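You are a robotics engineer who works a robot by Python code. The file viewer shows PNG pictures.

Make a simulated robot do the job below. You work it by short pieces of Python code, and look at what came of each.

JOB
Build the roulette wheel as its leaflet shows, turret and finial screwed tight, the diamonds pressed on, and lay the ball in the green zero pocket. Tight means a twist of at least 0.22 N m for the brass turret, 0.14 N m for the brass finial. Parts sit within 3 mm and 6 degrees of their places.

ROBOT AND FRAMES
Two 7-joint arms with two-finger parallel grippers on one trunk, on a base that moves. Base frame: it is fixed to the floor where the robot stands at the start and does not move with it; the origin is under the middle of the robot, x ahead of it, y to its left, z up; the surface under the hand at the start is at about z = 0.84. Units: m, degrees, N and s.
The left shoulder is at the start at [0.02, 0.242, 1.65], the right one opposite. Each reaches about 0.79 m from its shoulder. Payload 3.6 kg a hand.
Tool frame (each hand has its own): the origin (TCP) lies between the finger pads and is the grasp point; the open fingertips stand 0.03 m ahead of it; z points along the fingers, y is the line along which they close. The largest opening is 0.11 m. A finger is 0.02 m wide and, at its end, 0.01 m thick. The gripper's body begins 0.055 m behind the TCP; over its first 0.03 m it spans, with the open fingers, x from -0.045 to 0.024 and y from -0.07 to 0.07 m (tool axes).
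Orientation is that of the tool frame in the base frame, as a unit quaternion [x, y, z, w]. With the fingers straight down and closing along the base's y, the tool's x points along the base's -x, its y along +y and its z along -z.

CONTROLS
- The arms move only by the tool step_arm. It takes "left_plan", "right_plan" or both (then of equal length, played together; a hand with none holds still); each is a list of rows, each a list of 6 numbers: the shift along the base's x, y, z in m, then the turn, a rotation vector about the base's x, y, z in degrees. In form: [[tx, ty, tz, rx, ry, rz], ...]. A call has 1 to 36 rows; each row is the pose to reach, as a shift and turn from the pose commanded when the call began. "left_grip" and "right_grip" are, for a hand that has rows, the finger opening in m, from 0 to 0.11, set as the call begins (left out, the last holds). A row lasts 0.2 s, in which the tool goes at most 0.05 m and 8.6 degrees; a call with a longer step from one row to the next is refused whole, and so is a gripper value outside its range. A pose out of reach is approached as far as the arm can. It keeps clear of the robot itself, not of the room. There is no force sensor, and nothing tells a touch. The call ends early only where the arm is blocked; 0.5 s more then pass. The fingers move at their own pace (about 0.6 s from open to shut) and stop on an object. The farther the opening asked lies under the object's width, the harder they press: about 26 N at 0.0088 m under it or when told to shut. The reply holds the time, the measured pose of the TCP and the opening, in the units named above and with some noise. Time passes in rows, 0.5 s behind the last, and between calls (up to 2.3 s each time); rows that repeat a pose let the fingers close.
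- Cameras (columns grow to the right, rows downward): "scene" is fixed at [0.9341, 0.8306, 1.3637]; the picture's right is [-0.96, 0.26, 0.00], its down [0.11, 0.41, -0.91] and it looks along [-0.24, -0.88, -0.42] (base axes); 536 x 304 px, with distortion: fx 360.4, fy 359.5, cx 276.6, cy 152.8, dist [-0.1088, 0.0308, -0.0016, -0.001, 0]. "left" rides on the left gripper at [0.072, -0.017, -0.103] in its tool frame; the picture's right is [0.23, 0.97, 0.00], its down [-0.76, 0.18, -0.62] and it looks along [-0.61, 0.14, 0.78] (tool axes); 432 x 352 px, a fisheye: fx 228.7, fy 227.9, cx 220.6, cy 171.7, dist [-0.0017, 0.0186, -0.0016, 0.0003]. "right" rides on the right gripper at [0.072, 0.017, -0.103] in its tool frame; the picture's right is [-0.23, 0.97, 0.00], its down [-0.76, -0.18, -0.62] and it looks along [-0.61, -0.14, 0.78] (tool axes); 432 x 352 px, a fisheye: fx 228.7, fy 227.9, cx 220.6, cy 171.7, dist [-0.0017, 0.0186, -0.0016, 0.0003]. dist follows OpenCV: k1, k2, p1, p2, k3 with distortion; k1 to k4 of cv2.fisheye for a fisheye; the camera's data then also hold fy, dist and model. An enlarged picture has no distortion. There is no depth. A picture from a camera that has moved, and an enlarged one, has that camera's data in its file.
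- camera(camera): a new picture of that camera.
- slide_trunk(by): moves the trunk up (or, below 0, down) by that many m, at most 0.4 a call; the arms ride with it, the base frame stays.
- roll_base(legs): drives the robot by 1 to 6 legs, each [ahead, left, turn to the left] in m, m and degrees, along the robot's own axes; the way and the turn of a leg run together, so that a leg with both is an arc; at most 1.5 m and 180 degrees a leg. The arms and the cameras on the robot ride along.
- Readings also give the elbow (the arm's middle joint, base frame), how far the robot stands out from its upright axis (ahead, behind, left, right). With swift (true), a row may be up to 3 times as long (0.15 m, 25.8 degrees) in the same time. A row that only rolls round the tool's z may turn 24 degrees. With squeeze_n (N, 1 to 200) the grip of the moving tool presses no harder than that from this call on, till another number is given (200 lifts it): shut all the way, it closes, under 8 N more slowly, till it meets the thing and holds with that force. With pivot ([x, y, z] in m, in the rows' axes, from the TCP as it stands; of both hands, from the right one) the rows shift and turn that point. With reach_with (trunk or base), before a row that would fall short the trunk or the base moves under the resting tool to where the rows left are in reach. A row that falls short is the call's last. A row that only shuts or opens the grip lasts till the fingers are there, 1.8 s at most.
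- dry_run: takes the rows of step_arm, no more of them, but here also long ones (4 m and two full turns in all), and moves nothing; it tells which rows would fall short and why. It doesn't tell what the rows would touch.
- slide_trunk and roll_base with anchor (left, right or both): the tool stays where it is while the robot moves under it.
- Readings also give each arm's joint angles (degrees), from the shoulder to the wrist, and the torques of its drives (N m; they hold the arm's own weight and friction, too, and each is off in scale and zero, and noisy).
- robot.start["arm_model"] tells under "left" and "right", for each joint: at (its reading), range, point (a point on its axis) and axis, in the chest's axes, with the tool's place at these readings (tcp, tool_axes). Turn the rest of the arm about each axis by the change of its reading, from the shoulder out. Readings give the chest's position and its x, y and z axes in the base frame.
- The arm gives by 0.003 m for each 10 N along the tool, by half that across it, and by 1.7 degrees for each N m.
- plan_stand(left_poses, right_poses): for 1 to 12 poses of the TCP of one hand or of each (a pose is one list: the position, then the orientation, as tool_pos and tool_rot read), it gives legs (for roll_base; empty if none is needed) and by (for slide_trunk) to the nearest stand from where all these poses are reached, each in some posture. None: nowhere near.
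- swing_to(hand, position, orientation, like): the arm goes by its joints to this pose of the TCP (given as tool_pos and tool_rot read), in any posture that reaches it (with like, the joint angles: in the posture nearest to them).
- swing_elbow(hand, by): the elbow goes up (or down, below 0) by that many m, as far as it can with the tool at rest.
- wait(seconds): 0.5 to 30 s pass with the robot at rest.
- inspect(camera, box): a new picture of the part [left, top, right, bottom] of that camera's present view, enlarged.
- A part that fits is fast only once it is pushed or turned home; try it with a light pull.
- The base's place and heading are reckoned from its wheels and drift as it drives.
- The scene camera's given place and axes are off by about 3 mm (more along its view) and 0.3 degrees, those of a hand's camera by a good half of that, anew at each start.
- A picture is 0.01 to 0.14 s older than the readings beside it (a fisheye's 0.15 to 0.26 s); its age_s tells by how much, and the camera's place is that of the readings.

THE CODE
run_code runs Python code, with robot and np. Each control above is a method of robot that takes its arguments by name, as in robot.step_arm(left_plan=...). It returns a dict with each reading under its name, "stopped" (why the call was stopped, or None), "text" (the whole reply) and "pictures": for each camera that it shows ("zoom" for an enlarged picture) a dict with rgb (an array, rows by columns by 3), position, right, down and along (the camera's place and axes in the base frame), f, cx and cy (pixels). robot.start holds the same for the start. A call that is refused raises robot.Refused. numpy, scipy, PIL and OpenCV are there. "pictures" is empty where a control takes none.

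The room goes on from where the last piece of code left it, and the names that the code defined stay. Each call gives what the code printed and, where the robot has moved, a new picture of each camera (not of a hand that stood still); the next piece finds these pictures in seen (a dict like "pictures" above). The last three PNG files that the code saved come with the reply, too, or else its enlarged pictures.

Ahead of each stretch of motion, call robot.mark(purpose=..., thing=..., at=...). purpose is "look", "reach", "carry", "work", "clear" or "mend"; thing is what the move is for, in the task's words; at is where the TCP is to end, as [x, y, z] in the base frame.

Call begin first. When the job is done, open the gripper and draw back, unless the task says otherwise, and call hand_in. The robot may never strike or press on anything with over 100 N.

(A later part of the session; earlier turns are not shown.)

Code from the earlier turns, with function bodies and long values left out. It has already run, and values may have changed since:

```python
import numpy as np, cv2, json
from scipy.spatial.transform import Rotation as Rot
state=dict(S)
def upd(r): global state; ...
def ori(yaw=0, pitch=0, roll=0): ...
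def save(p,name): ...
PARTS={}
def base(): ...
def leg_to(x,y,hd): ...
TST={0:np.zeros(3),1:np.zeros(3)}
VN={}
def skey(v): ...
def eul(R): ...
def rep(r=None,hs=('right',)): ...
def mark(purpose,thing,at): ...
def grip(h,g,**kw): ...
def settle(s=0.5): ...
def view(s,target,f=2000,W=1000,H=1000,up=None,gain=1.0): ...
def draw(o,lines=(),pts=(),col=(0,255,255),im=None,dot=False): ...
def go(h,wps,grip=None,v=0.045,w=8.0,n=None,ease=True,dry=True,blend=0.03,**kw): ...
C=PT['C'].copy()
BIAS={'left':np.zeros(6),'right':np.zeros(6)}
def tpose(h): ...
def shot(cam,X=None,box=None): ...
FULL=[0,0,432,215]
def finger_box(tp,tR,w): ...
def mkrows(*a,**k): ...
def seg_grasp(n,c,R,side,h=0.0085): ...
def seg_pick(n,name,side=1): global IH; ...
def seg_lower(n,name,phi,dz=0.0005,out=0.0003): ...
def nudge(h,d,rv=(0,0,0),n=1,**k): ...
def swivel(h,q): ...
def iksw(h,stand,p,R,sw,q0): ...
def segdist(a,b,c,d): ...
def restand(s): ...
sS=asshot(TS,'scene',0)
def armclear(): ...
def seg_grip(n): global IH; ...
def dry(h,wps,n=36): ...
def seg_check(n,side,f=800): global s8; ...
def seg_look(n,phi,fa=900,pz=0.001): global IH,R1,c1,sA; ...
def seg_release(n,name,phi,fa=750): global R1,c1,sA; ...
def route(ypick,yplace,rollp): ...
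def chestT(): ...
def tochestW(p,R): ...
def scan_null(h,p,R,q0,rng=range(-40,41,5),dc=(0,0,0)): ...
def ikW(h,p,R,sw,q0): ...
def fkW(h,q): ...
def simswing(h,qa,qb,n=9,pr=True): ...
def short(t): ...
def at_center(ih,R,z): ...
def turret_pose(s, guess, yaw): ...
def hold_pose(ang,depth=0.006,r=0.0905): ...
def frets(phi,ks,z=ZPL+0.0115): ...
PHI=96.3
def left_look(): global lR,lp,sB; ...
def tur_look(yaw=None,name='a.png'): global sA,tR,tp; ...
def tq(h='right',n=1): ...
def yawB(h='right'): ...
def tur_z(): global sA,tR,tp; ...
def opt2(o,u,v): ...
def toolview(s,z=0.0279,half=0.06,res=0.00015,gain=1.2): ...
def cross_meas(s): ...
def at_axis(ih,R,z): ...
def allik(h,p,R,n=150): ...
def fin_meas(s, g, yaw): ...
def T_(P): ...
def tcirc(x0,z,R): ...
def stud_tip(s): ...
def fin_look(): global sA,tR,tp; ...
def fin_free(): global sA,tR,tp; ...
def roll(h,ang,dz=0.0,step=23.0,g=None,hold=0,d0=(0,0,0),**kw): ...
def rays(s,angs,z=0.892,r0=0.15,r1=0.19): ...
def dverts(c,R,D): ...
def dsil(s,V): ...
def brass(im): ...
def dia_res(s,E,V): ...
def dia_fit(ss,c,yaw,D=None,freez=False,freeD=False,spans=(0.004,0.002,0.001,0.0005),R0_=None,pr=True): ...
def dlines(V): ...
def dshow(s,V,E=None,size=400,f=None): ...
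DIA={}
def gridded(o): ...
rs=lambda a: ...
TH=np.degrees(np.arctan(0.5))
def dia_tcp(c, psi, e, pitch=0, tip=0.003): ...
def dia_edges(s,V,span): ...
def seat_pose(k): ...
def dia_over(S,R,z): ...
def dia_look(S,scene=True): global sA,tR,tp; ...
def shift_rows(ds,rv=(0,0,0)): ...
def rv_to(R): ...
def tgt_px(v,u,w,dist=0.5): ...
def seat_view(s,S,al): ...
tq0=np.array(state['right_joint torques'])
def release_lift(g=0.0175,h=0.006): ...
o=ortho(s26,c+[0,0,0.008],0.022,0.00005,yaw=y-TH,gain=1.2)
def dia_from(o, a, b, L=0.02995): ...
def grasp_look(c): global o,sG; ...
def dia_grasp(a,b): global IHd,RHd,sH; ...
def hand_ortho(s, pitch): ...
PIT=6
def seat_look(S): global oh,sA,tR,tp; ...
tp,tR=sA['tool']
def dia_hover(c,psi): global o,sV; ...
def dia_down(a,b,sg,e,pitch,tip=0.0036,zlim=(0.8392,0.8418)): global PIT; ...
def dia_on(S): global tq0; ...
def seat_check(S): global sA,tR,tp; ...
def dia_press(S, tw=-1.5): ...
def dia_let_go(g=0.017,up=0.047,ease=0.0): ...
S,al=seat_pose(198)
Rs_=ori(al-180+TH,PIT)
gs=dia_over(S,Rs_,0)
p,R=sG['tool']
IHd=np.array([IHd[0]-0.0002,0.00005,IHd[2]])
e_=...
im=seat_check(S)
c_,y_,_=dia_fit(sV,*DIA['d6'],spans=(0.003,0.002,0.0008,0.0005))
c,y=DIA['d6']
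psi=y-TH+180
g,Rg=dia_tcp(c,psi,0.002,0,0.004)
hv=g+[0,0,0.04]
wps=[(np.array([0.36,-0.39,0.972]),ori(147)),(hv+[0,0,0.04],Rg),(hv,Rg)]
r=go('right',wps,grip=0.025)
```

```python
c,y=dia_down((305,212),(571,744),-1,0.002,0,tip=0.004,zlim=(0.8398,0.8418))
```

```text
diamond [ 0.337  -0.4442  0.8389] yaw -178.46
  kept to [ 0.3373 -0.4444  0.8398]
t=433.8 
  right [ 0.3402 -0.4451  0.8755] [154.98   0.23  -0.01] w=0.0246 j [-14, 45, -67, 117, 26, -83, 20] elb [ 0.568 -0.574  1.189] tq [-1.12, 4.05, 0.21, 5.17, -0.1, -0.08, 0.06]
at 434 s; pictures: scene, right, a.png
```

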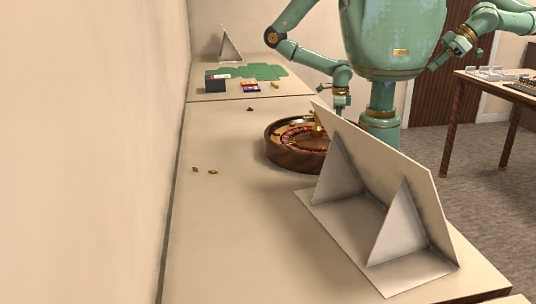

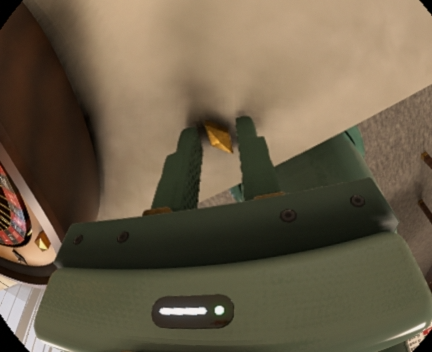

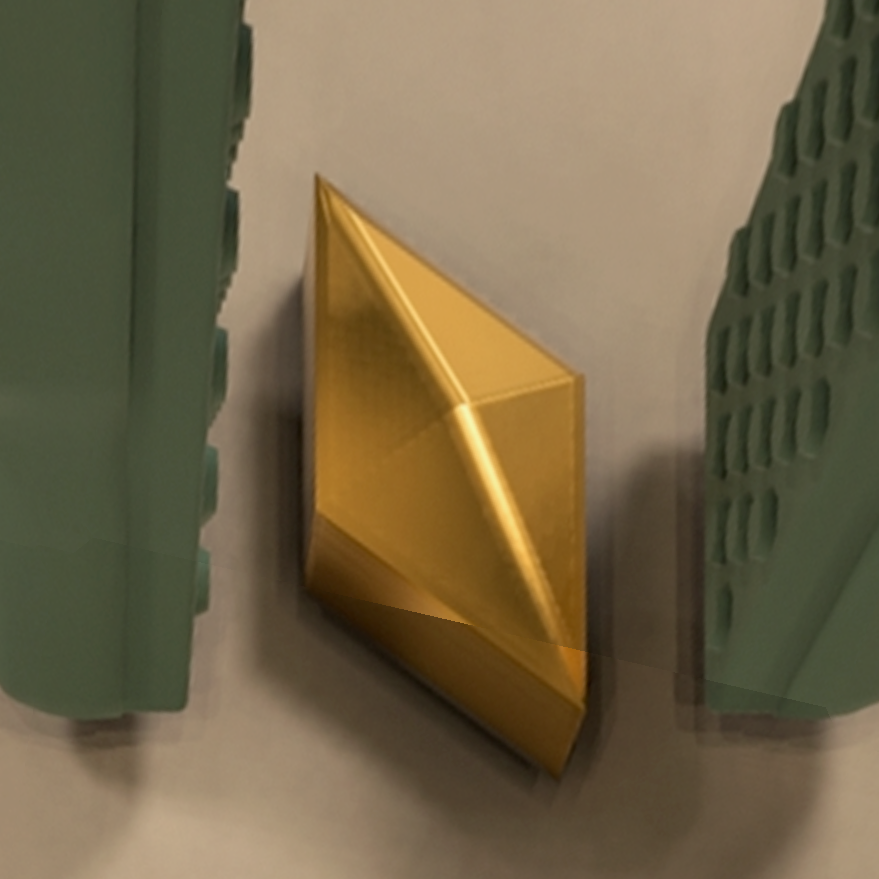

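```python
c,y=dia_grasp((317,172),(586,713))
S,al=seat_pose(153);Rs_=ori(al-TH,PIT);gs=dia_over(S,Rs_,0);print(gs,eul(Rs_))
p,R=sG['tool'];mark('carry','diamond',gs)
wps=[(p+[0,0,0.015],R),(p+[0.005,0.01,0.085],ori(152)),(np.array([0.372,-0.30,0.974]),ori(138)),(gs+[0,0,0.045],Rs_),(gs+[0,0,0.016],Rs_)]
r=go('right',wps,v=0.04,blend=0.012);r=settle();rep(r);e_=seat_look(S)
```

```text
diamond [ 0.3383 -0.4444  0.841 ] yaw -178.58
  in hand before closing [-1.94  0.23 34.49] tips over the table 4.7
  w 0.0128
[ 0.3881 -0.1719  0.9265] [126.7  -0.    0. ]
t=437.9 
  right [ 0.3872 -0.1705  0.9409] [126.88  -0.14  -0.07] w=0.0127 j [15, 29, -46, 101, 66, -110, 32] elb [ 0.53  -0.42   1.157] tq [8.71, 2.39, 3.58, 4.84, -0.12, -0.09, 0.08]
loc right n [78, 59, 30] med 0.25 in 0.98 dW [-0.3462 -0.5967  0.7471] rot [-0.12  0.07  0.13]
  tool [ 0.3865 -0.1714  0.9416] [127.01  -0.2    0.07]
  underside off the seat (mm) [-1.55  0.39 15.04]
at 438 s; pictures: scene, right, a.png
```

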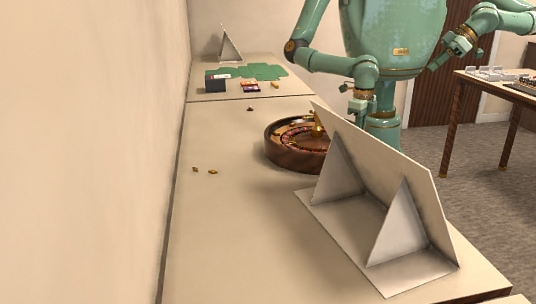

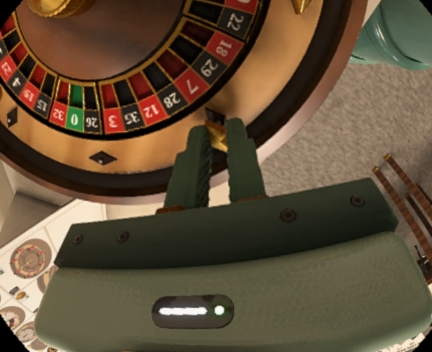

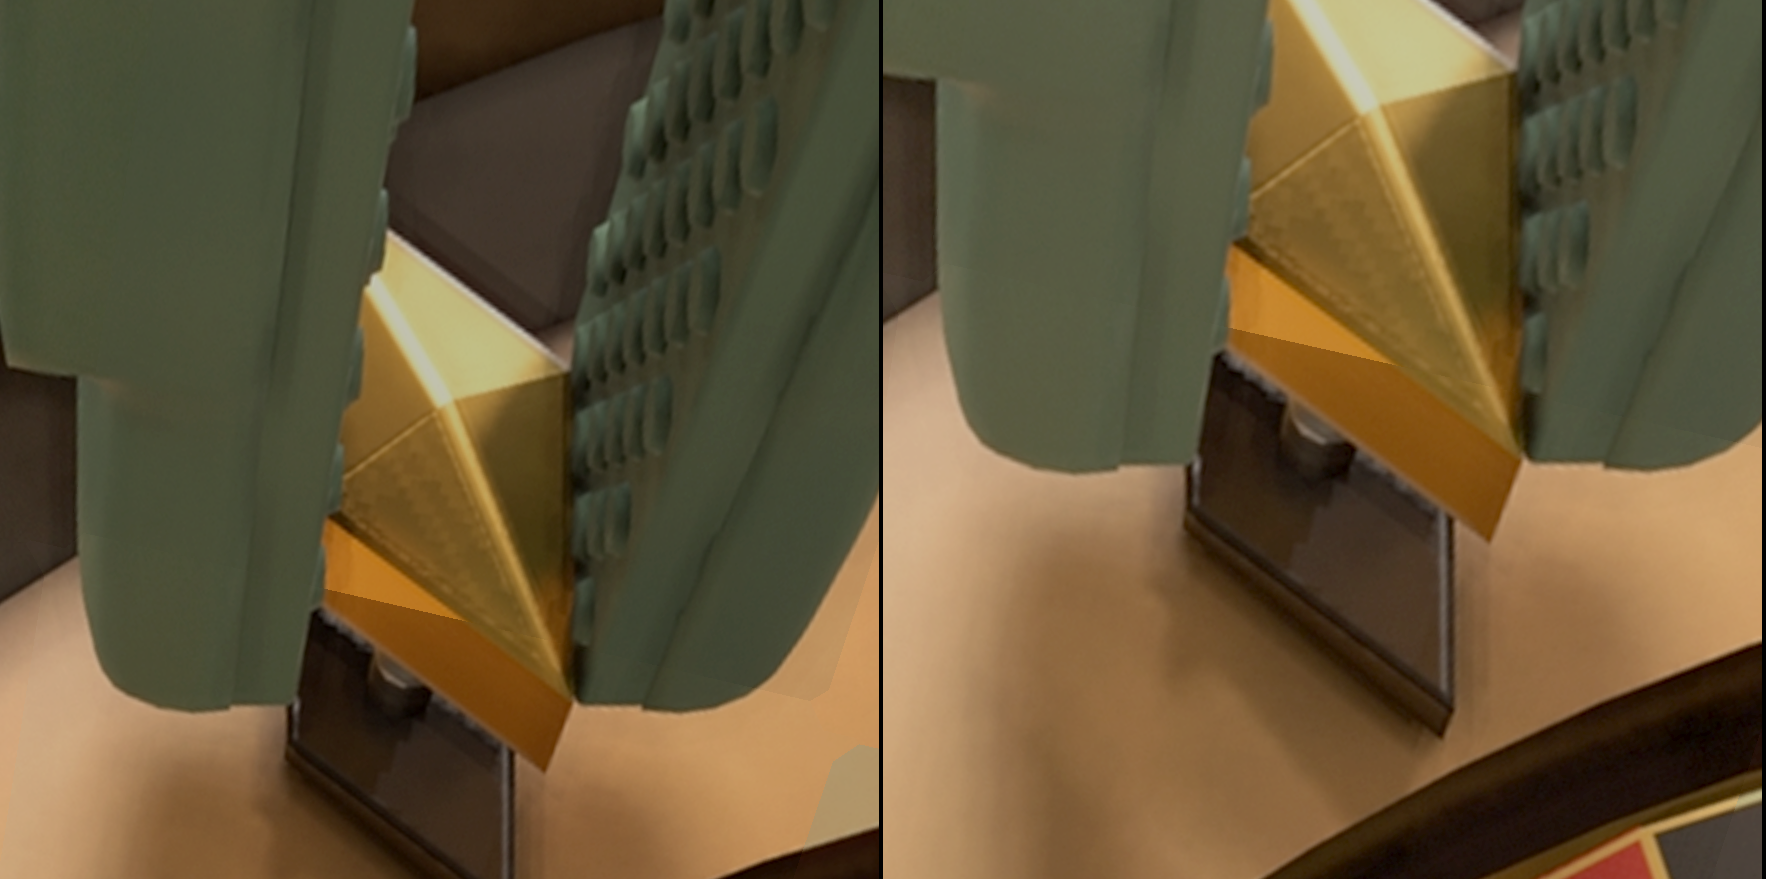

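```python
IHd=np.array([IHd[0]-0.0002,0.0002,IHd[2]])
e_=dia_on(S)
if e_[2]<0.0018: k=dia_press(S);r=settle();rep(r);e_=seat_look(S)
```

```text
dtq [ 0.99 -0.94  0.21 -0.21 -0.1   0.21  0.01]
loc right n [83, 50, 29] med 0.31 in 0.96 dW [ 0.0003 -0.0489  1.2864] rot [-0.02  0.02  0.19]
  tool [ 0.3883 -0.1729  0.9278] [127.1   -0.14   0.03]
  underside off the seat (mm) [ 0.09 -0.98  1.26]
  dtq [-1.31 -0.67 -0.47 -1.35 -0.18  0.57  0.3 ] twist resisted with 0.30 N m
t=442.1 
  right [ 0.3882 -0.1732  0.9282] [125.82   0.04  -0.16] w=0.0128 j [14, 28, -46, 98, 63, -106, 30] elb [ 0.526 -0.423  1.156] tq [7.15, 1.91, 3.11, 3.22, -0.23, 0.51, 0.32]
loc right n [81, 52, 29] med 0.28 in 0.96 dW [ 0.0843  0.4715 -0.418 ] rot [-0.06  0.14  0.24]
  tool [ 0.3881 -0.1727  0.9265] [125.86   0.07  -0.04]
  underside off the seat (mm) [-0.18 -0.61 -0.04]
at 442 s; pictures: scene, right, a.png
```

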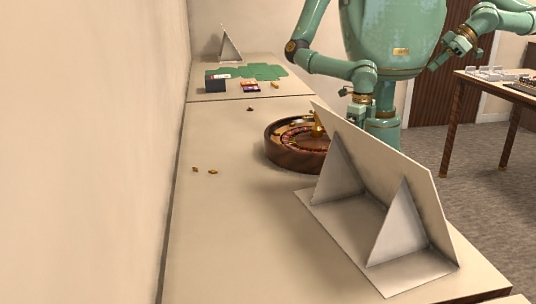

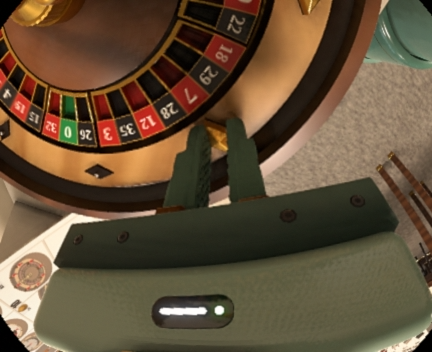

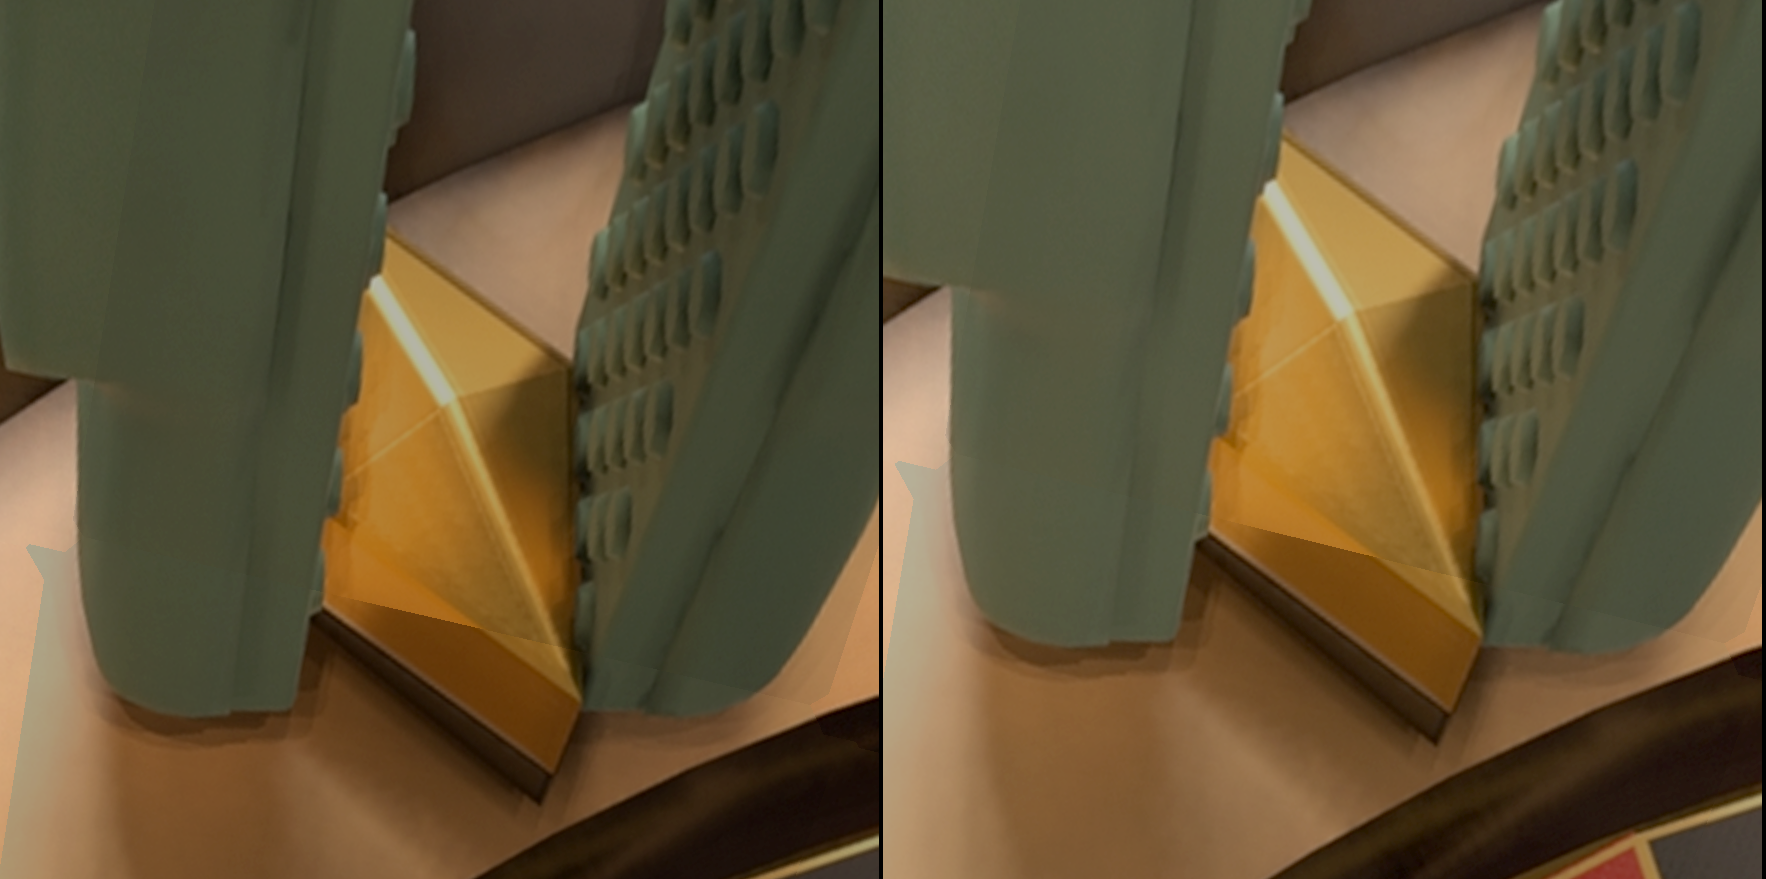

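```python
dia_let_go(up=0.05,ease=0.0006);im=seat_check(S);save(im,'b.png')
c,y=DIA['d3'];g,Rg=dia_tcp(c,y+TH,0.005,8,0.0033);hv=g+[-0.003,0.001,0.04];mark('reach','diamond',hv)
r=go('right',[(tp+[0.02,-0.01,0.07],ori(115)),(np.array([0.53,-0.25,1.085]),ori(75)),(np.array([0.73,-0.33,1.085]),ori(10,3))],grip=0.025,w=8.4);rep(r)
leg=leg_to(0.152,-0.33,77.4);print(leg)
r=upd(robot.roll_base(legs=[leg]));print(r.get('stopped'),base())
r=upd(robot.slide_trunk(by=-0.115));rep(r,('right','left'));print(state['chest position'],fkW('right',np.array(state['right_joint angles']))[2][1].round(3))
TST[5]=TST[4].copy();STAND=5;BIAS['right']=np.zeros(6);BIAS['left']=np.zeros(6)
r=settle();sA=shot('right',box=FULL)
sc=shot('scene',[tpose('right')[0]+[-0.1,0,-0.05],tpose('right')[0]+[0.1,0,0.15]]);VN[skey(sc)]=VN[skey(sS)]
tp,tR=sA['tool'];v=view(sc,tp,5000,800,700,gain=1.2);save(draw(v,finger_box(tp,tR,state['right_gripper_width']),[],(255,0,0)),'a.png')
```

```text
loc right n [90, 73, 30] med 0.25 in 0.96 dW [-0.8227 -0.115   1.5576] rot [-0.05  0.1   0.12]
  tool [ 0.3889 -0.1722  0.9733] [125.31   0.06  -0.03]
t=448.5 
  right [ 0.7275 -0.3305  1.087 ] [ 9.9   2.85 -0.15] w=0.0250 j [-42, 62, 34, 109, 96, -102, 102] elb [ 0.644 -0.608  1.31 ] tq [2.23, 8.6, 6.64, 1.93, -0.18, -0.13, 0.05]
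[0.12083450874037183, 0.005389016373420632, 0.0]
None [ 0.1611 -0.3296 76.8   ]
t=452.6 
  right [ 0.7477 -0.2132  0.9711] [ 9.79  2.83 -0.18] w=0.0250 j [-51, 64, 40, 111, 96, -94, 101] elb [ 0.673 -0.488  1.221] tq [2.51, 7.97, 6.18, 1.47, -0.24, 0.02, 0.02]
  left [ 0.17   -0.0222  1.0355] [-20.5  41.2   0.3] w=0.0045 j [56, 47, -74, 127, 98, -66, -10] elb [-0.233 -0.017  1.17 ] tq [9.73, 1.5, 5.7, 2.79, 0.11, 0.54, -0.06]
[0.1611, -0.3117, 1.3079] [ 0.405 -0.348  1.307]
at 453 s; pictures: scene, right, left, b.png, a.png
```

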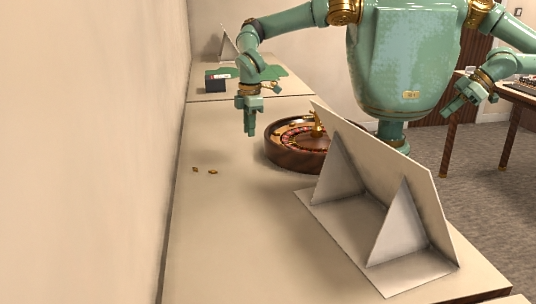

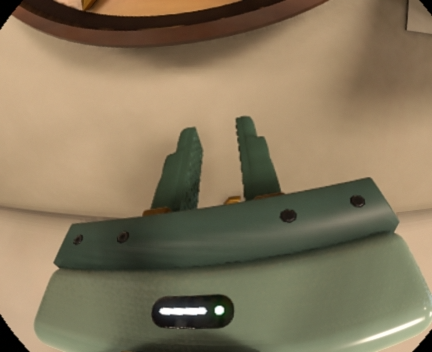

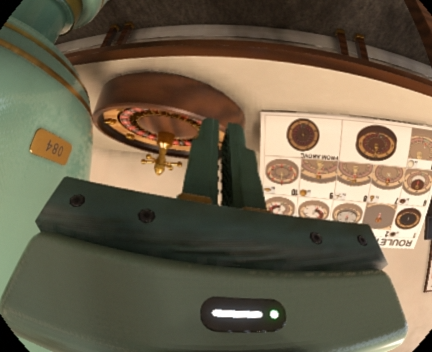

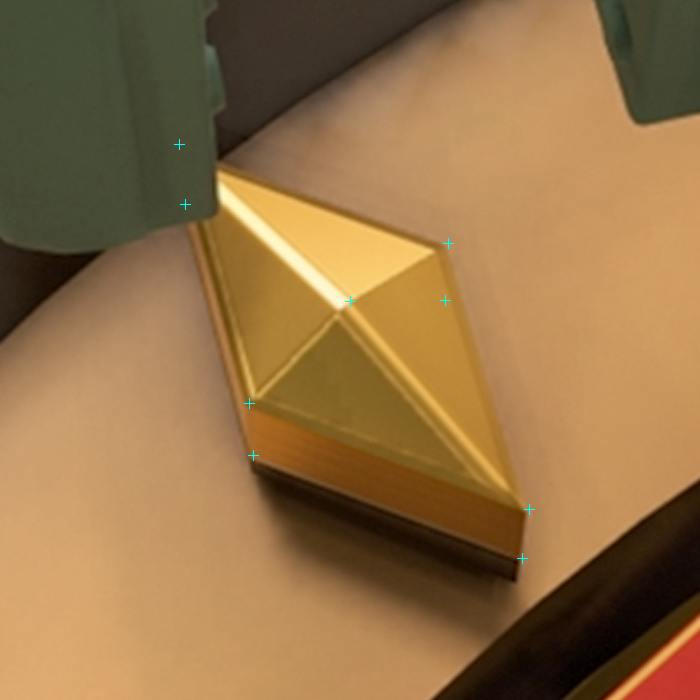

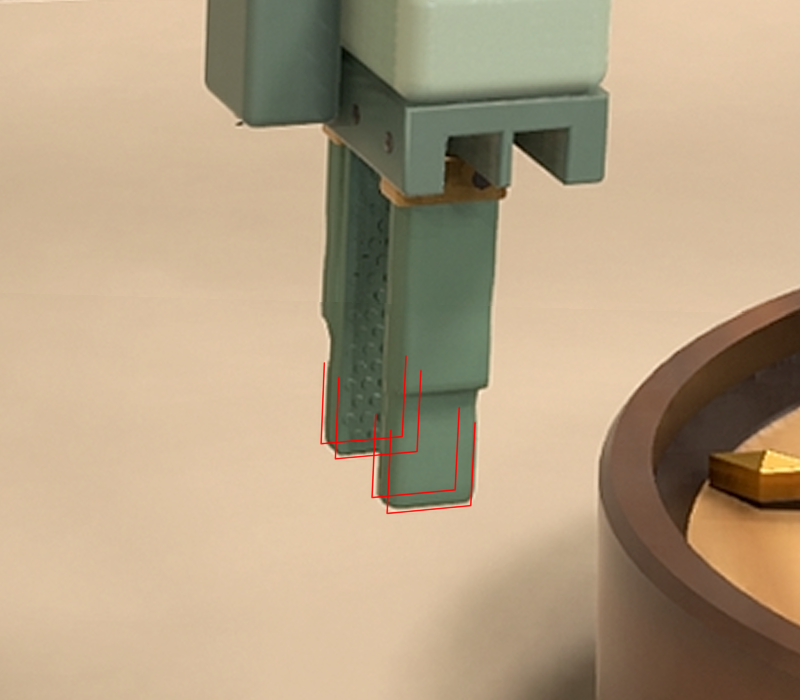

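```python
c,y=DIA['d3'];g,Rg=dia_tcp(c,y+TH,0.005,8,0.0033);hv=g+[-0.003,0.001,0.04];mark('reach','diamond',hv)
wps=[(np.array([0.85,-0.198,0.94]),ori(-30,8)),(hv+[-0.02,0,0.008],Rg),(hv,Rg)];print(dry('right',wps+[(g,Rg)]))
r=go('right',wps);dia_hover(c,y+TH)
```

```text
every row is in reach
t=456.2 
  right [ 0.9184 -0.1944  0.9133] [-33.51   8.39  -0.14] w=0.0250 j [8, 68, -10, 56, 90, -87, 111] elb [ 0.694 -0.37   1.189] tq [6.21, 15.61, 5.21, 1.36, -0.22, -0.12, 0.08]
at 456 s; pictures: scene, right, a.png
```

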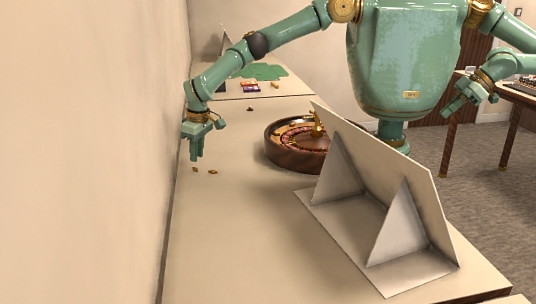

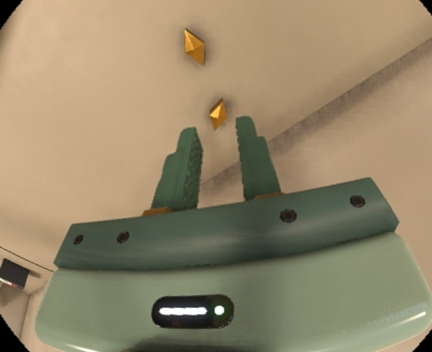

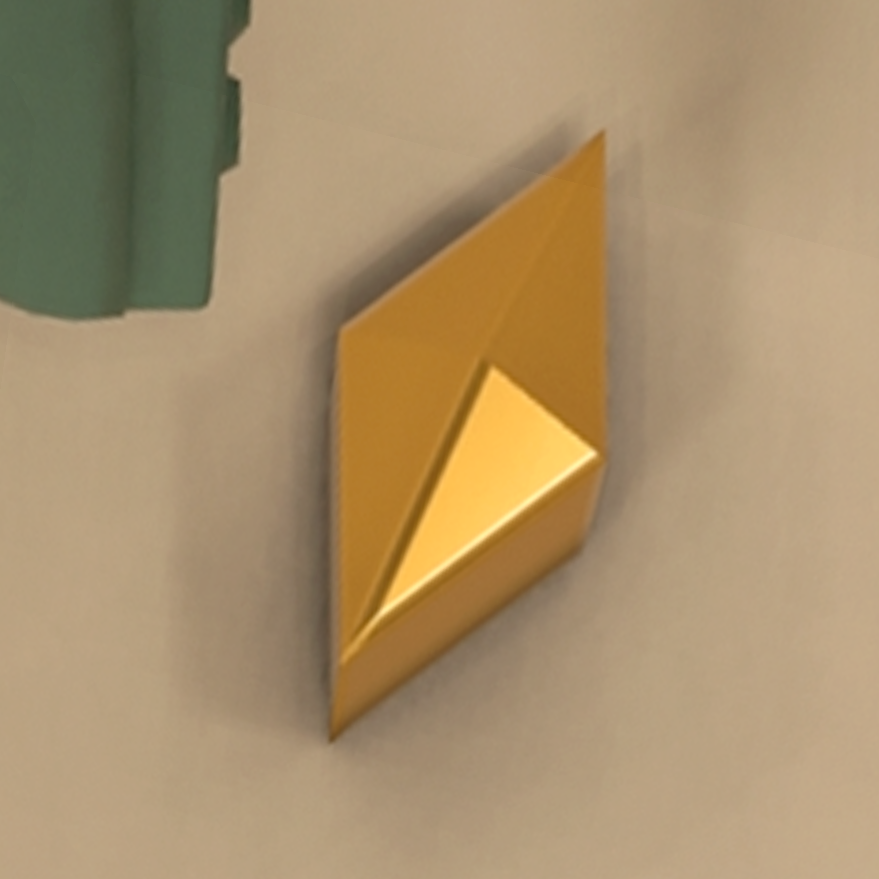

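```python
import inspect as _ins
print(PIT,TH,C,PHI,STAND,BIAS)
print(tpose('right'))
```

```text
0 26.56505117707799 [ 0.5137 -0.2344  0.8957] 96.3 5 {'left': array([0., 0., 0., 0., 0., 0.]), 'right': array([0., 0., 0., 0., 0., 0.])}
(array([ 0.9184, -0.1944,  0.9133]), Rotation.from_matrix(array([[-0.8248,  0.5525,  0.1203],
                            [ 0.5462,  0.8335, -0.0827],
                            [-0.1459, -0.0025, -0.9893]])))
at 456 s; pictures: none, as the robot has not moved
```

```python
im=draw(o,[],[],(0,255,255),dot=1) if False else o['rgb'].copy()
import cv2
for p in [(605,128),(341,667)]: cv2.circle(im,p,4,(255,0,0),1)
save(im,'a.png')
print(dia_from(o,(605,128),(341,667)))
```

```text
diamond [ 0.9283 -0.2025  0.8404] yaw -59.76
(array([ 0.9283, -0.2025,  0.8404]), np.float64(-59.760254906510966))
at 456 s; pictures: a.png
```

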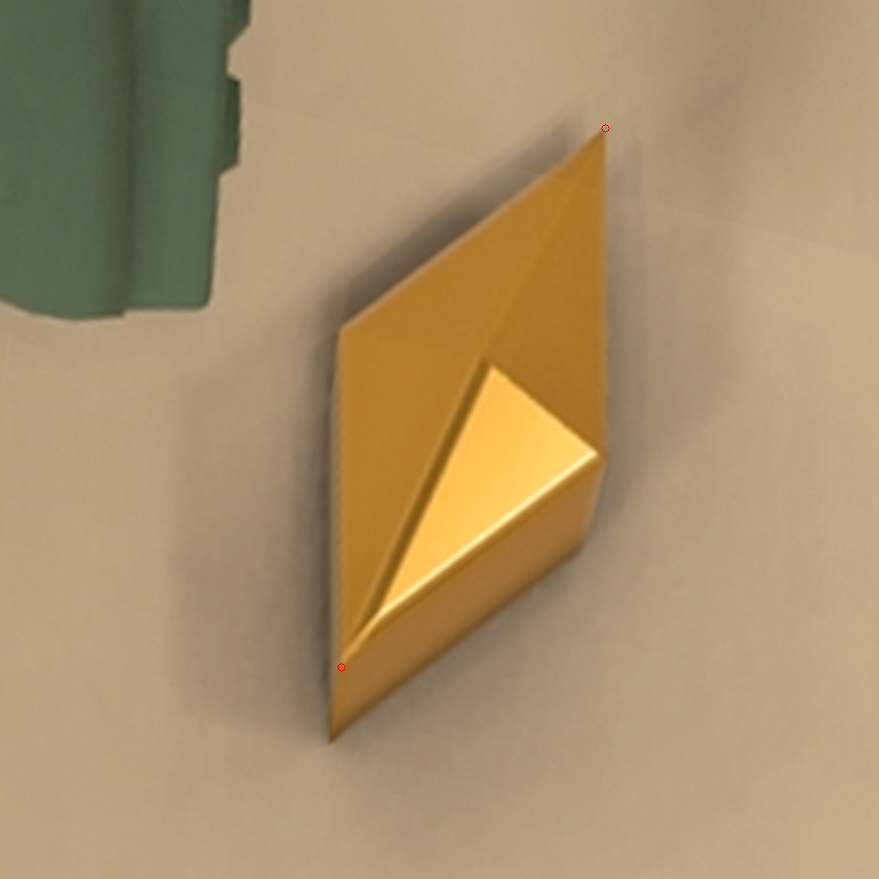

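```python
c,y=dia_down((605,128),(341,667),+1,0.005,8,tip=0.0033)
```

```text
diamond [ 0.9283 -0.2025  0.8404] yaw -59.76
t=458.4 
  right [ 0.9196 -0.1967  0.8755] [-33.05   7.64  -0.05] w=0.0250 j [14, 62, -12, 46, 85, -83, 102] elb [ 0.683 -0.348  1.17 ] tq [6.55, 14.94, 4.44, 1.72, -0.19, -0.1, 0.09]
at 458 s; pictures: scene, right, a.png
```

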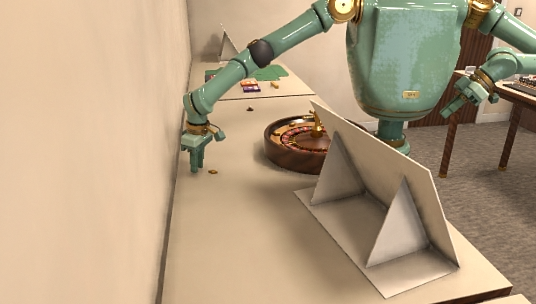

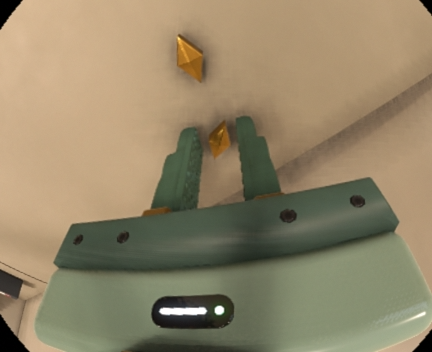

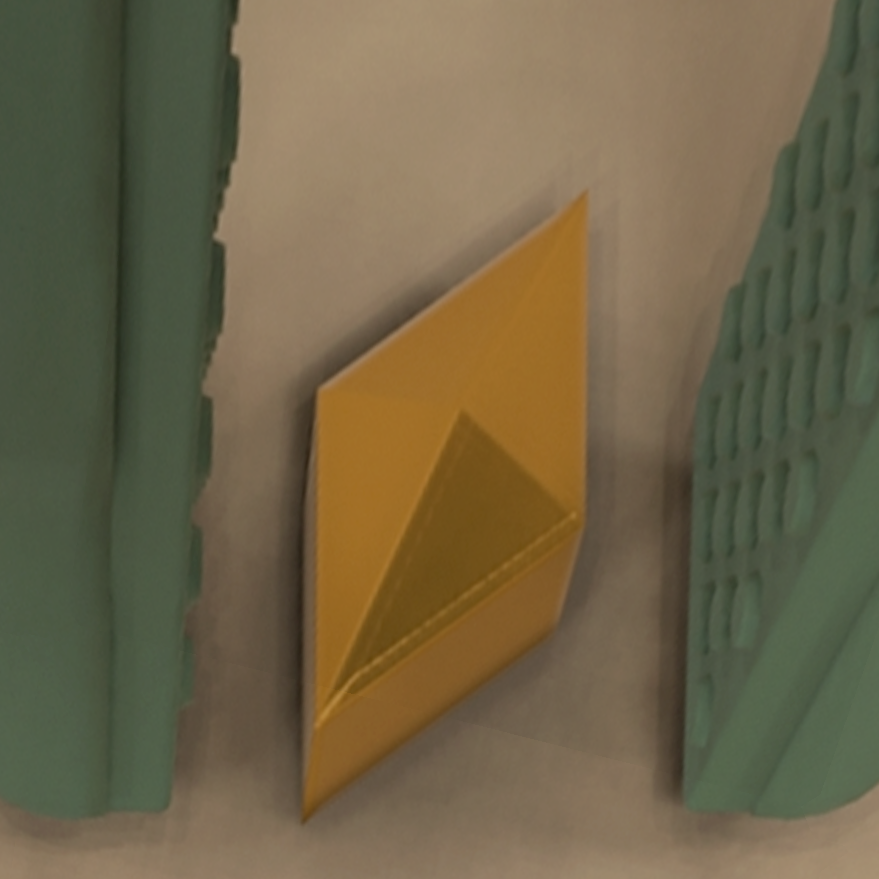

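```python
c,y=dia_from(o,(587,190),(315,729));tp,tR=sG['tool'];ih=tR.inv().apply(c-tp);print((ih*1000).round(2),(tp+tR.apply([0,0,0.0298])-c)[2]*1000)
S,al=seat_pose(108);print(S,al,al-180+TH)
Rs_=ori(al-180+TH,PIT);IHd=np.array([ih[0],0.0002,ih[2]]);gs=dia_over(S,Rs_,0);print(gs,eul(Rs_))
p0,R0=tpose('right')
wps=[(p0+[-0.004,0.002,0.03],R0),(np.array([0.87,-0.18,0.945]),ori(-25,8)),(np.array([0.70,-0.135,0.974]),ori(10,8)),(np.array([0.56,-0.115,0.978]),ori(35,8)),(gs+[0,0,0.045],Rs_),(gs+[0,0,0.016],Rs_)]
print(dry('right',wps))
print(PARTS if len(str(PARTS))<1500 else '')
```

```text
diamond [ 0.9266 -0.2019  0.8414] yaw -59.83
[-4.01 -0.48 34.91] 4.5275706419676265
[ 0.4692 -0.0994  0.892 ] 198.26999999999998 44.83505117707797
[ 0.463  -0.1058  0.9261] [44.84  8.    0.  ]
every row is in reach
{'washer': array([ 0.6618, -0.4715,  0.853 ]), 'cone': array([ 0.7779, -0.8246,  0.873 ]), 'ball': array([ 0.646 , -0.7426,  0.8591]), 'd1': array([ 0.9149, -0.4811,  0.847 ]), 'd2': array([ 0.7726, -0.4786,  0.847 ]), 'd3': array([ 0.9277, -0.2032,  0.847 ]), 'd4': array([ 0.8756, -0.1703,  0.847 ]), 'd5': array([ 0.5727, -0.8349,  0.847 ]), 'd6': array([ 0.3337, -0.4421,  0.848 ]), 'd7': array([ 0.4212, -0.4532,  0.848 ]), 'd8': array([ 0.4854, -0.4616,  0.848 ])}
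at 458 s; pictures: scene
```

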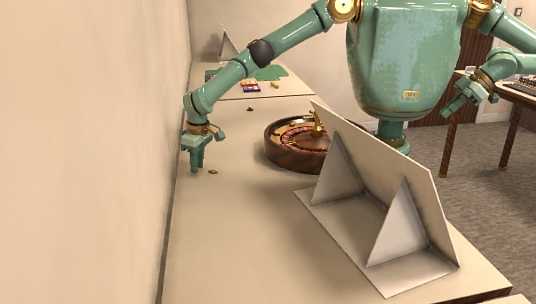

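```python
nudge('right',[0,0,-0.001])
grip('right',0.0);print('w',state['right_gripper_width'])
ih=tR.inv().apply(c-(tp+[0,0,-0.001]));IHd=np.array([ih[0],0.0002,ih[2]]);print(IHd)
assert 0.009<state['right_gripper_width']<0.015
gs=dia_over(S,Rs_,0);p0,R0=tpose('right')
mark('carry','diamond',gs)
wps=[(p0+[-0.003,0.002,0.03],R0),(np.array([0.87,-0.18,0.945]),ori(-25,8)),(np.array([0.70,-0.135,0.974]),ori(10,8)),(np.array([0.56,-0.115,0.978]),ori(35,8)),(gs+[0,0,0.045],Rs_),(gs+[0,0,0.016],Rs_)]
go('right',wps,v=0.04,blend=0.012);r=settle();rep(r);e_=seat_look(S)
```

```text
w 0.0127
[-0.0041  0.0002  0.0339]
t=464.6 
  right [ 0.4633 -0.1075  0.941 ] [77.58  0.45 -0.27] w=0.0127 j [11, 49, -39, 134, 79, -126, 134] elb [ 0.632 -0.343  1.092] tq [6.6, 5.11, 4.08, 4.26, -0.23, -0.15, 0.08]
loc right n [84, 39, 10] med 0.37 in 0.99 dW [-0.6841  2.2206 -0.7091] rot [-0.1  -0.04  0.1 ]
  tool [ 0.4626 -0.1053  0.9403] [77.68  0.36 -0.33]
  underside off the seat (mm) [-0.38  0.53 15.24]
at 465 s; pictures: scene, right, a.png
```

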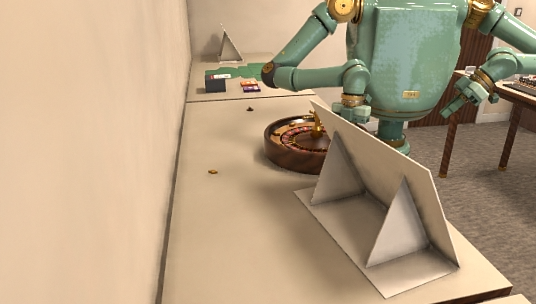

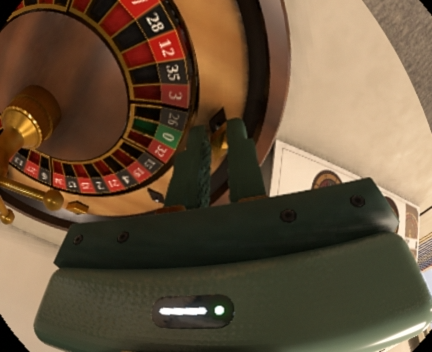

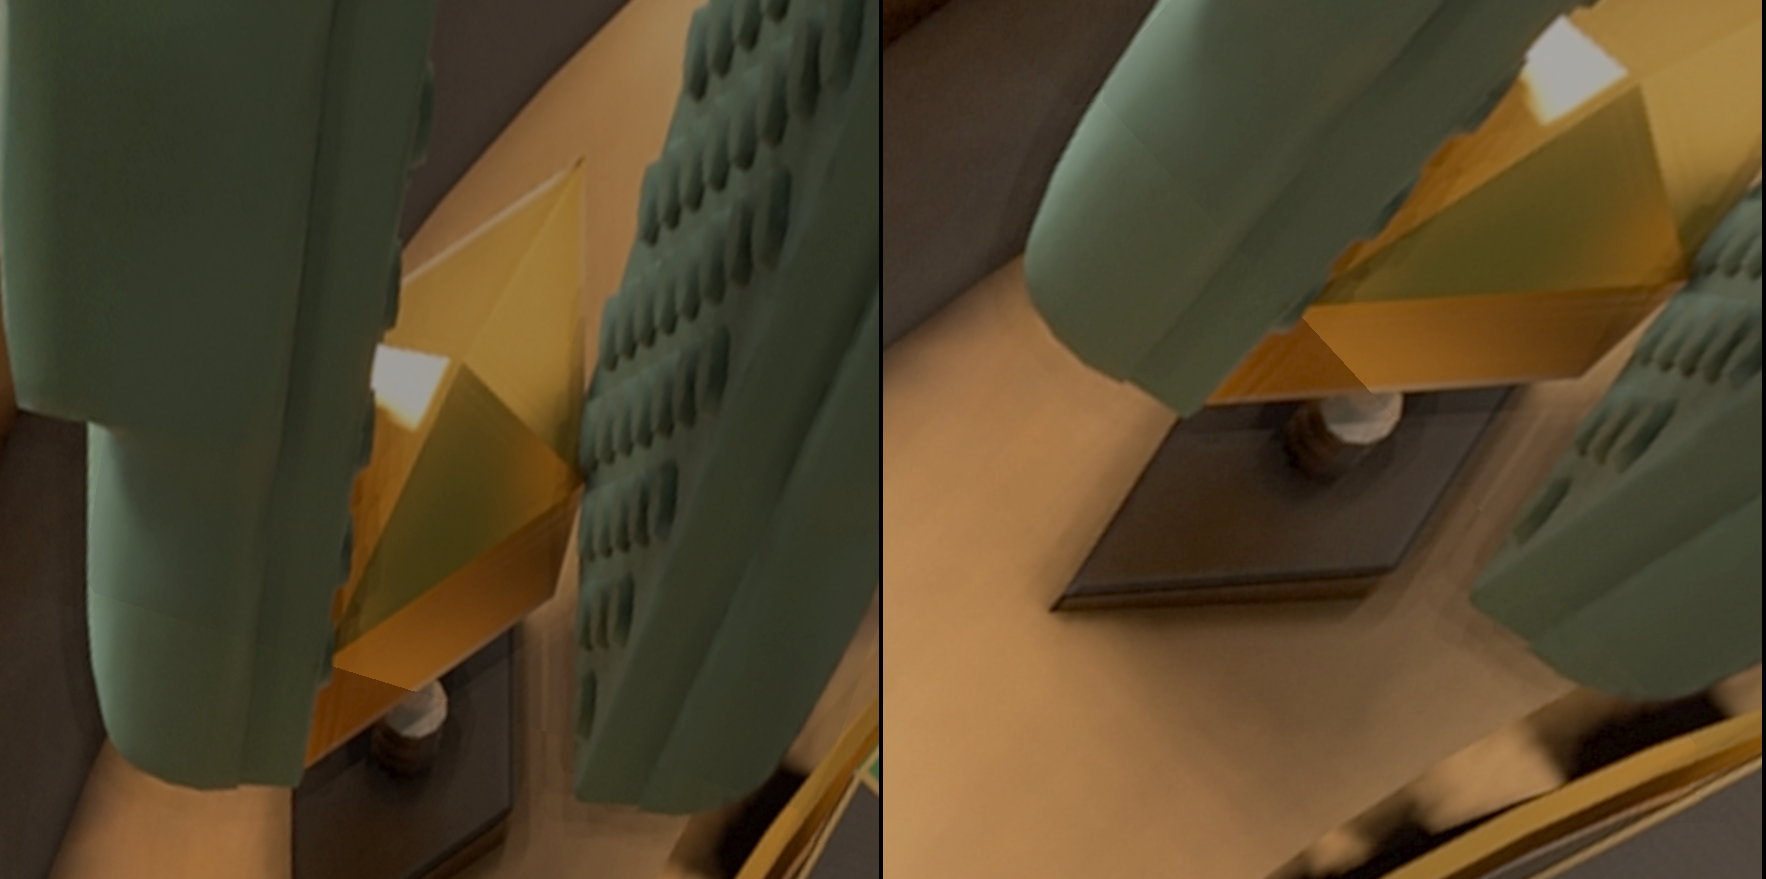

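```python
import types
def uses(name):
    out=[]
    for k,f in list(globals().items()):
        if isinstance(f,types.FunctionType) and f.__globals__ is globals():
            def names(co):
                s=set()
                import dis
                for i in dis.get_instructions(co):
                    if i.opname in('LOAD_GLOBAL','LOAD_NAME'): s.add(i.argval)
                for cc in co.co_consts:
                    if isinstance(cc,types.CodeType): s|=names(cc)
                return s
            if name in names(f.__code__): out.append(k)
    return out
for n in ['R0','p0','wps','ih','im','p','n','f','c','y','al','gs','r']: print(n,uses(n))
```

```text
R0 ['ori', 'show', 'f', 'eul']
p0 []
wps []
ih []
im []
p []
n []
f []
c []
y []
al []
gs []
r []
at 465 s; pictures: none, as the robot has not moved
```

```python
R0=Rot.from_quat([0,1,0,0])
print(eul(Rs_),eul(tpose('right')[1]))
e_=seat_look(S)
```

```text
[44.84  8.    0.  ] [44.68  8.05  0.  ]
loc right n [85, 39, 11] med 0.40 in 0.99 dW [-0.6962  2.2053 -0.7156] rot [-0.09 -0.04  0.1 ]
  tool [ 0.4626 -0.1053  0.9403] [44.68  8.05  0.01]
  underside off the seat (mm) [-0.38  0.52 15.24]
at 465 s; pictures: a.png
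```

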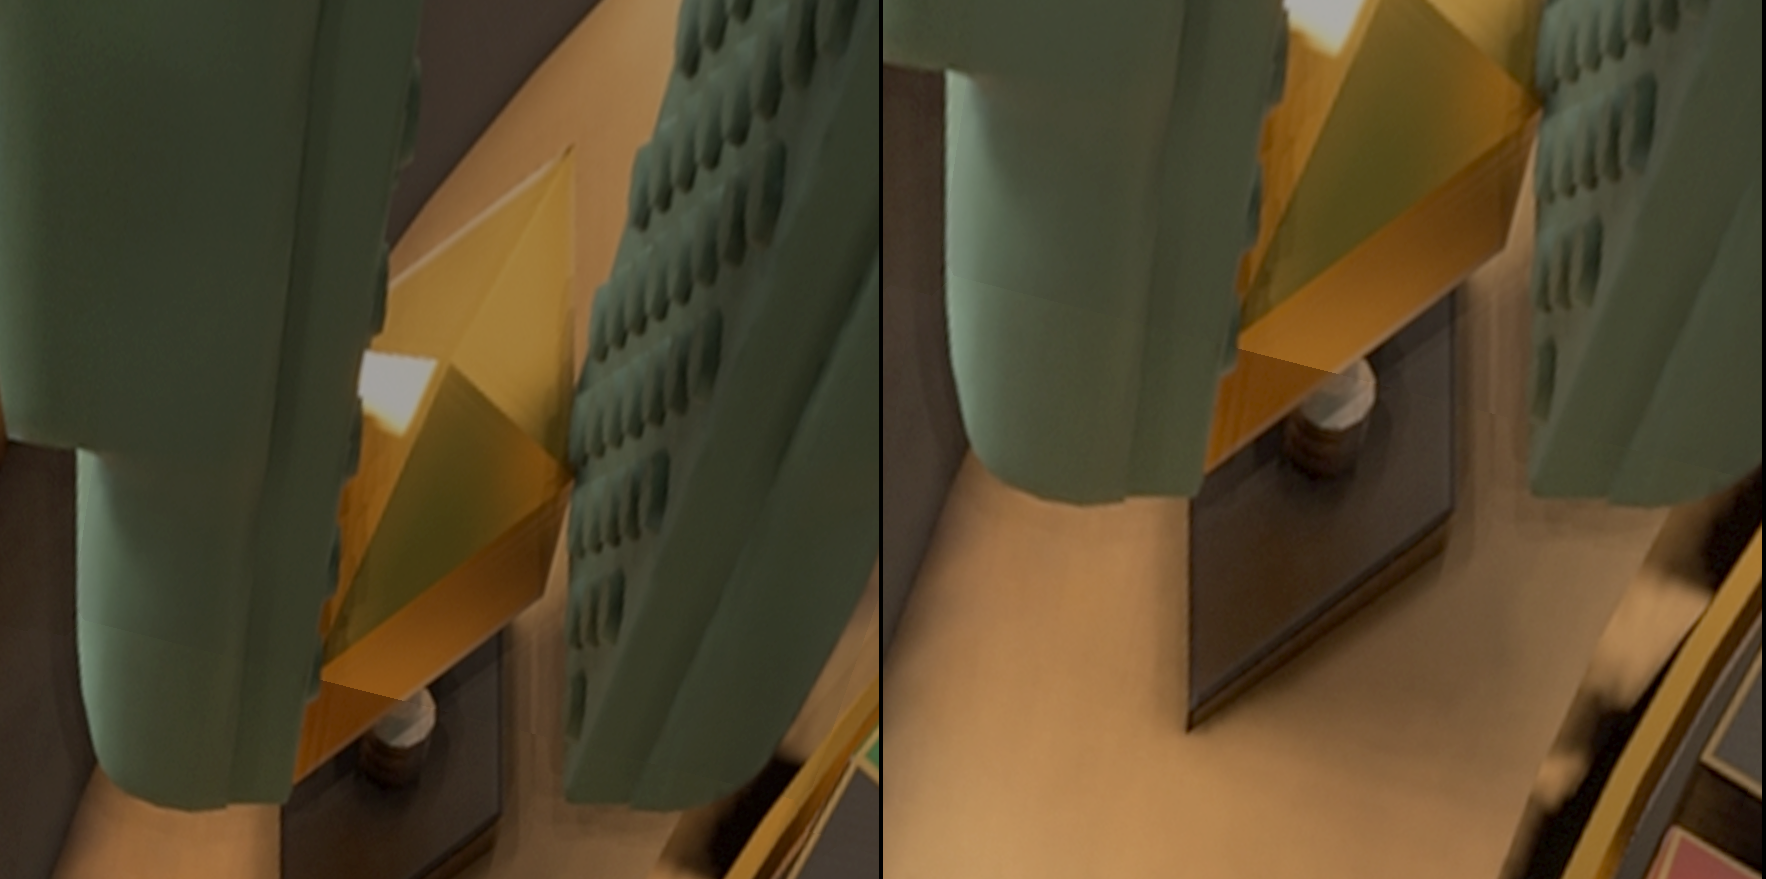

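```python
IHd=IHd+np.array([-0.00126,0,0.00018])
e_=dia_on(S)
```

```text
dtq [ 0.07  0.31  0.46 -0.14 -0.38 -0.07 -0.02]
loc right n [70, 30, 9] med 0.36 in 0.97 dW [ 0.4049  2.1194 -0.4401] rot [-0.06  0.01  0.13]
  tool [ 0.4618 -0.1066  0.9265] [44.64  7.91  0.01]
  underside off the seat (mm) [-0.36  0.05  1.48]
at 467 s; pictures: scene, right, a.png
```

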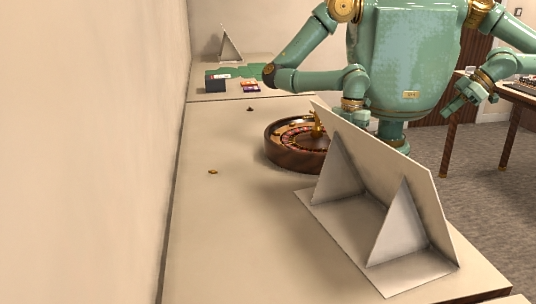

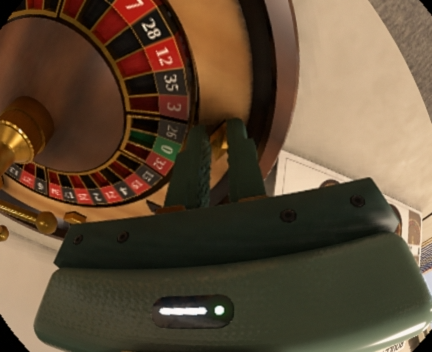

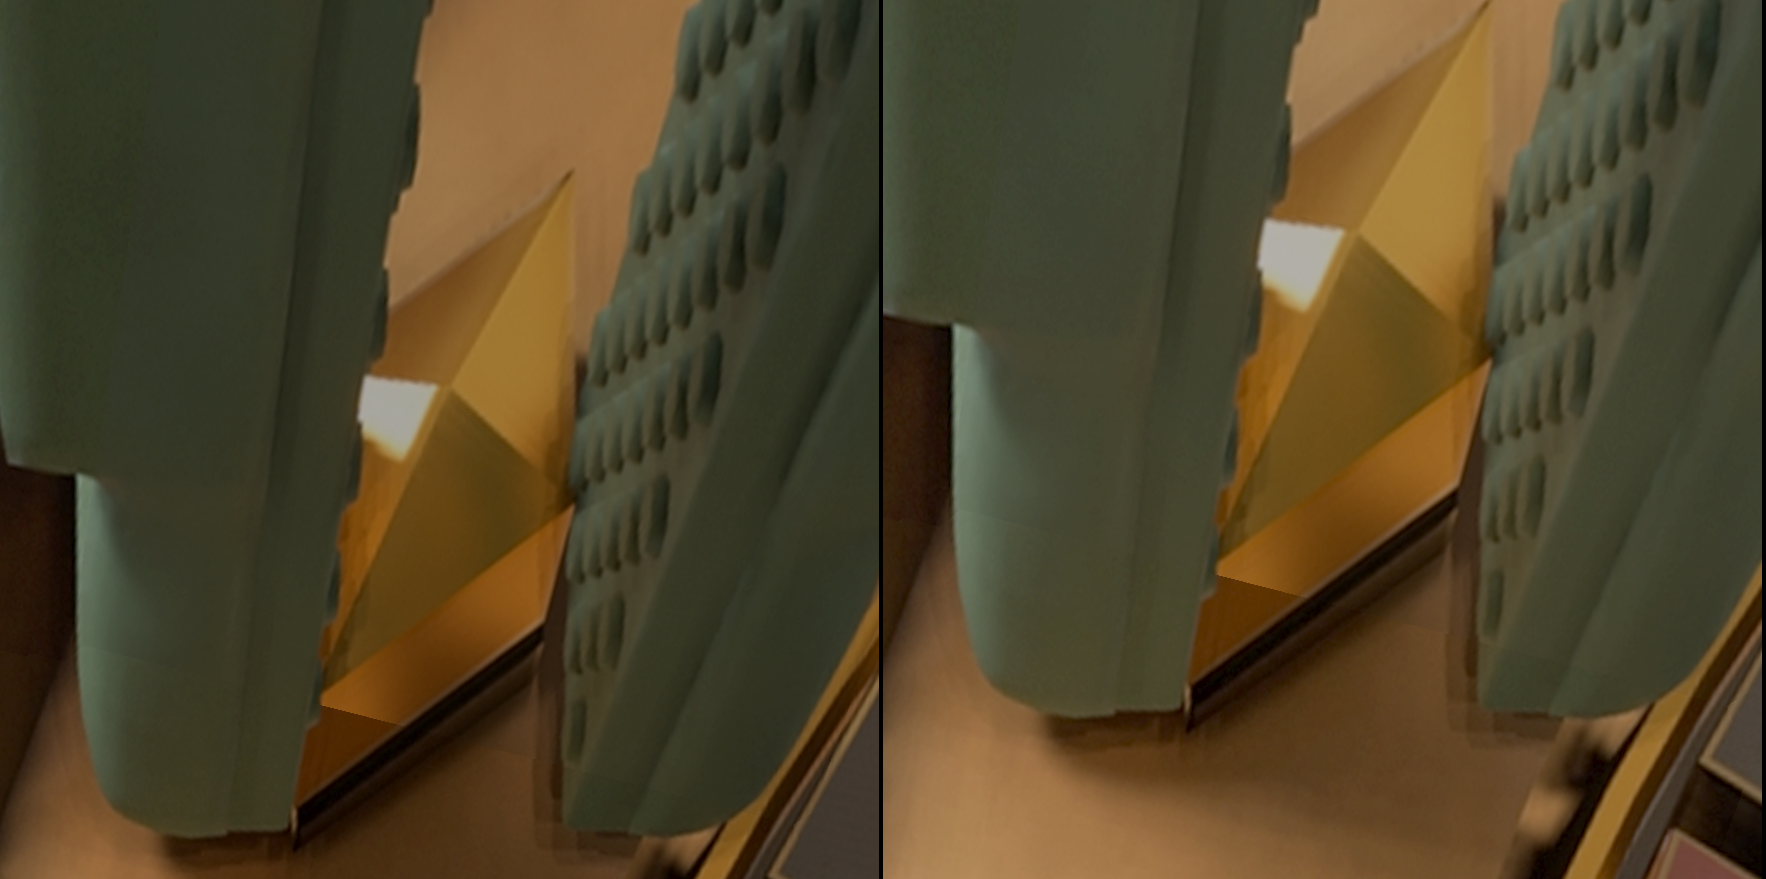

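```python
tq=dia_press(S);r=settle();print((np.array(state['right_joint torques'])-tq0).round(2));e_=seat_look(S)
```

```text
dtq [-0.67  0.19 -0.14 -2.71 -0.56 -0.22  0.15] twist resisted with 0.15 N m
[-1.12  0.53 -0.17 -2.42 -0.68 -0.13  0.09]
loc right n [72, 25, 8] med 0.28 in 0.96 dW [-0.2183  0.8953  0.3386] rot [-0.04  0.06  0.25]
  tool [ 0.4615 -0.107   0.9256] [43.86  8.16  0.19]
  underside off the seat (mm) [-0.56 -0.3   0.61]
at 469 s; pictures: scene, a.png
```

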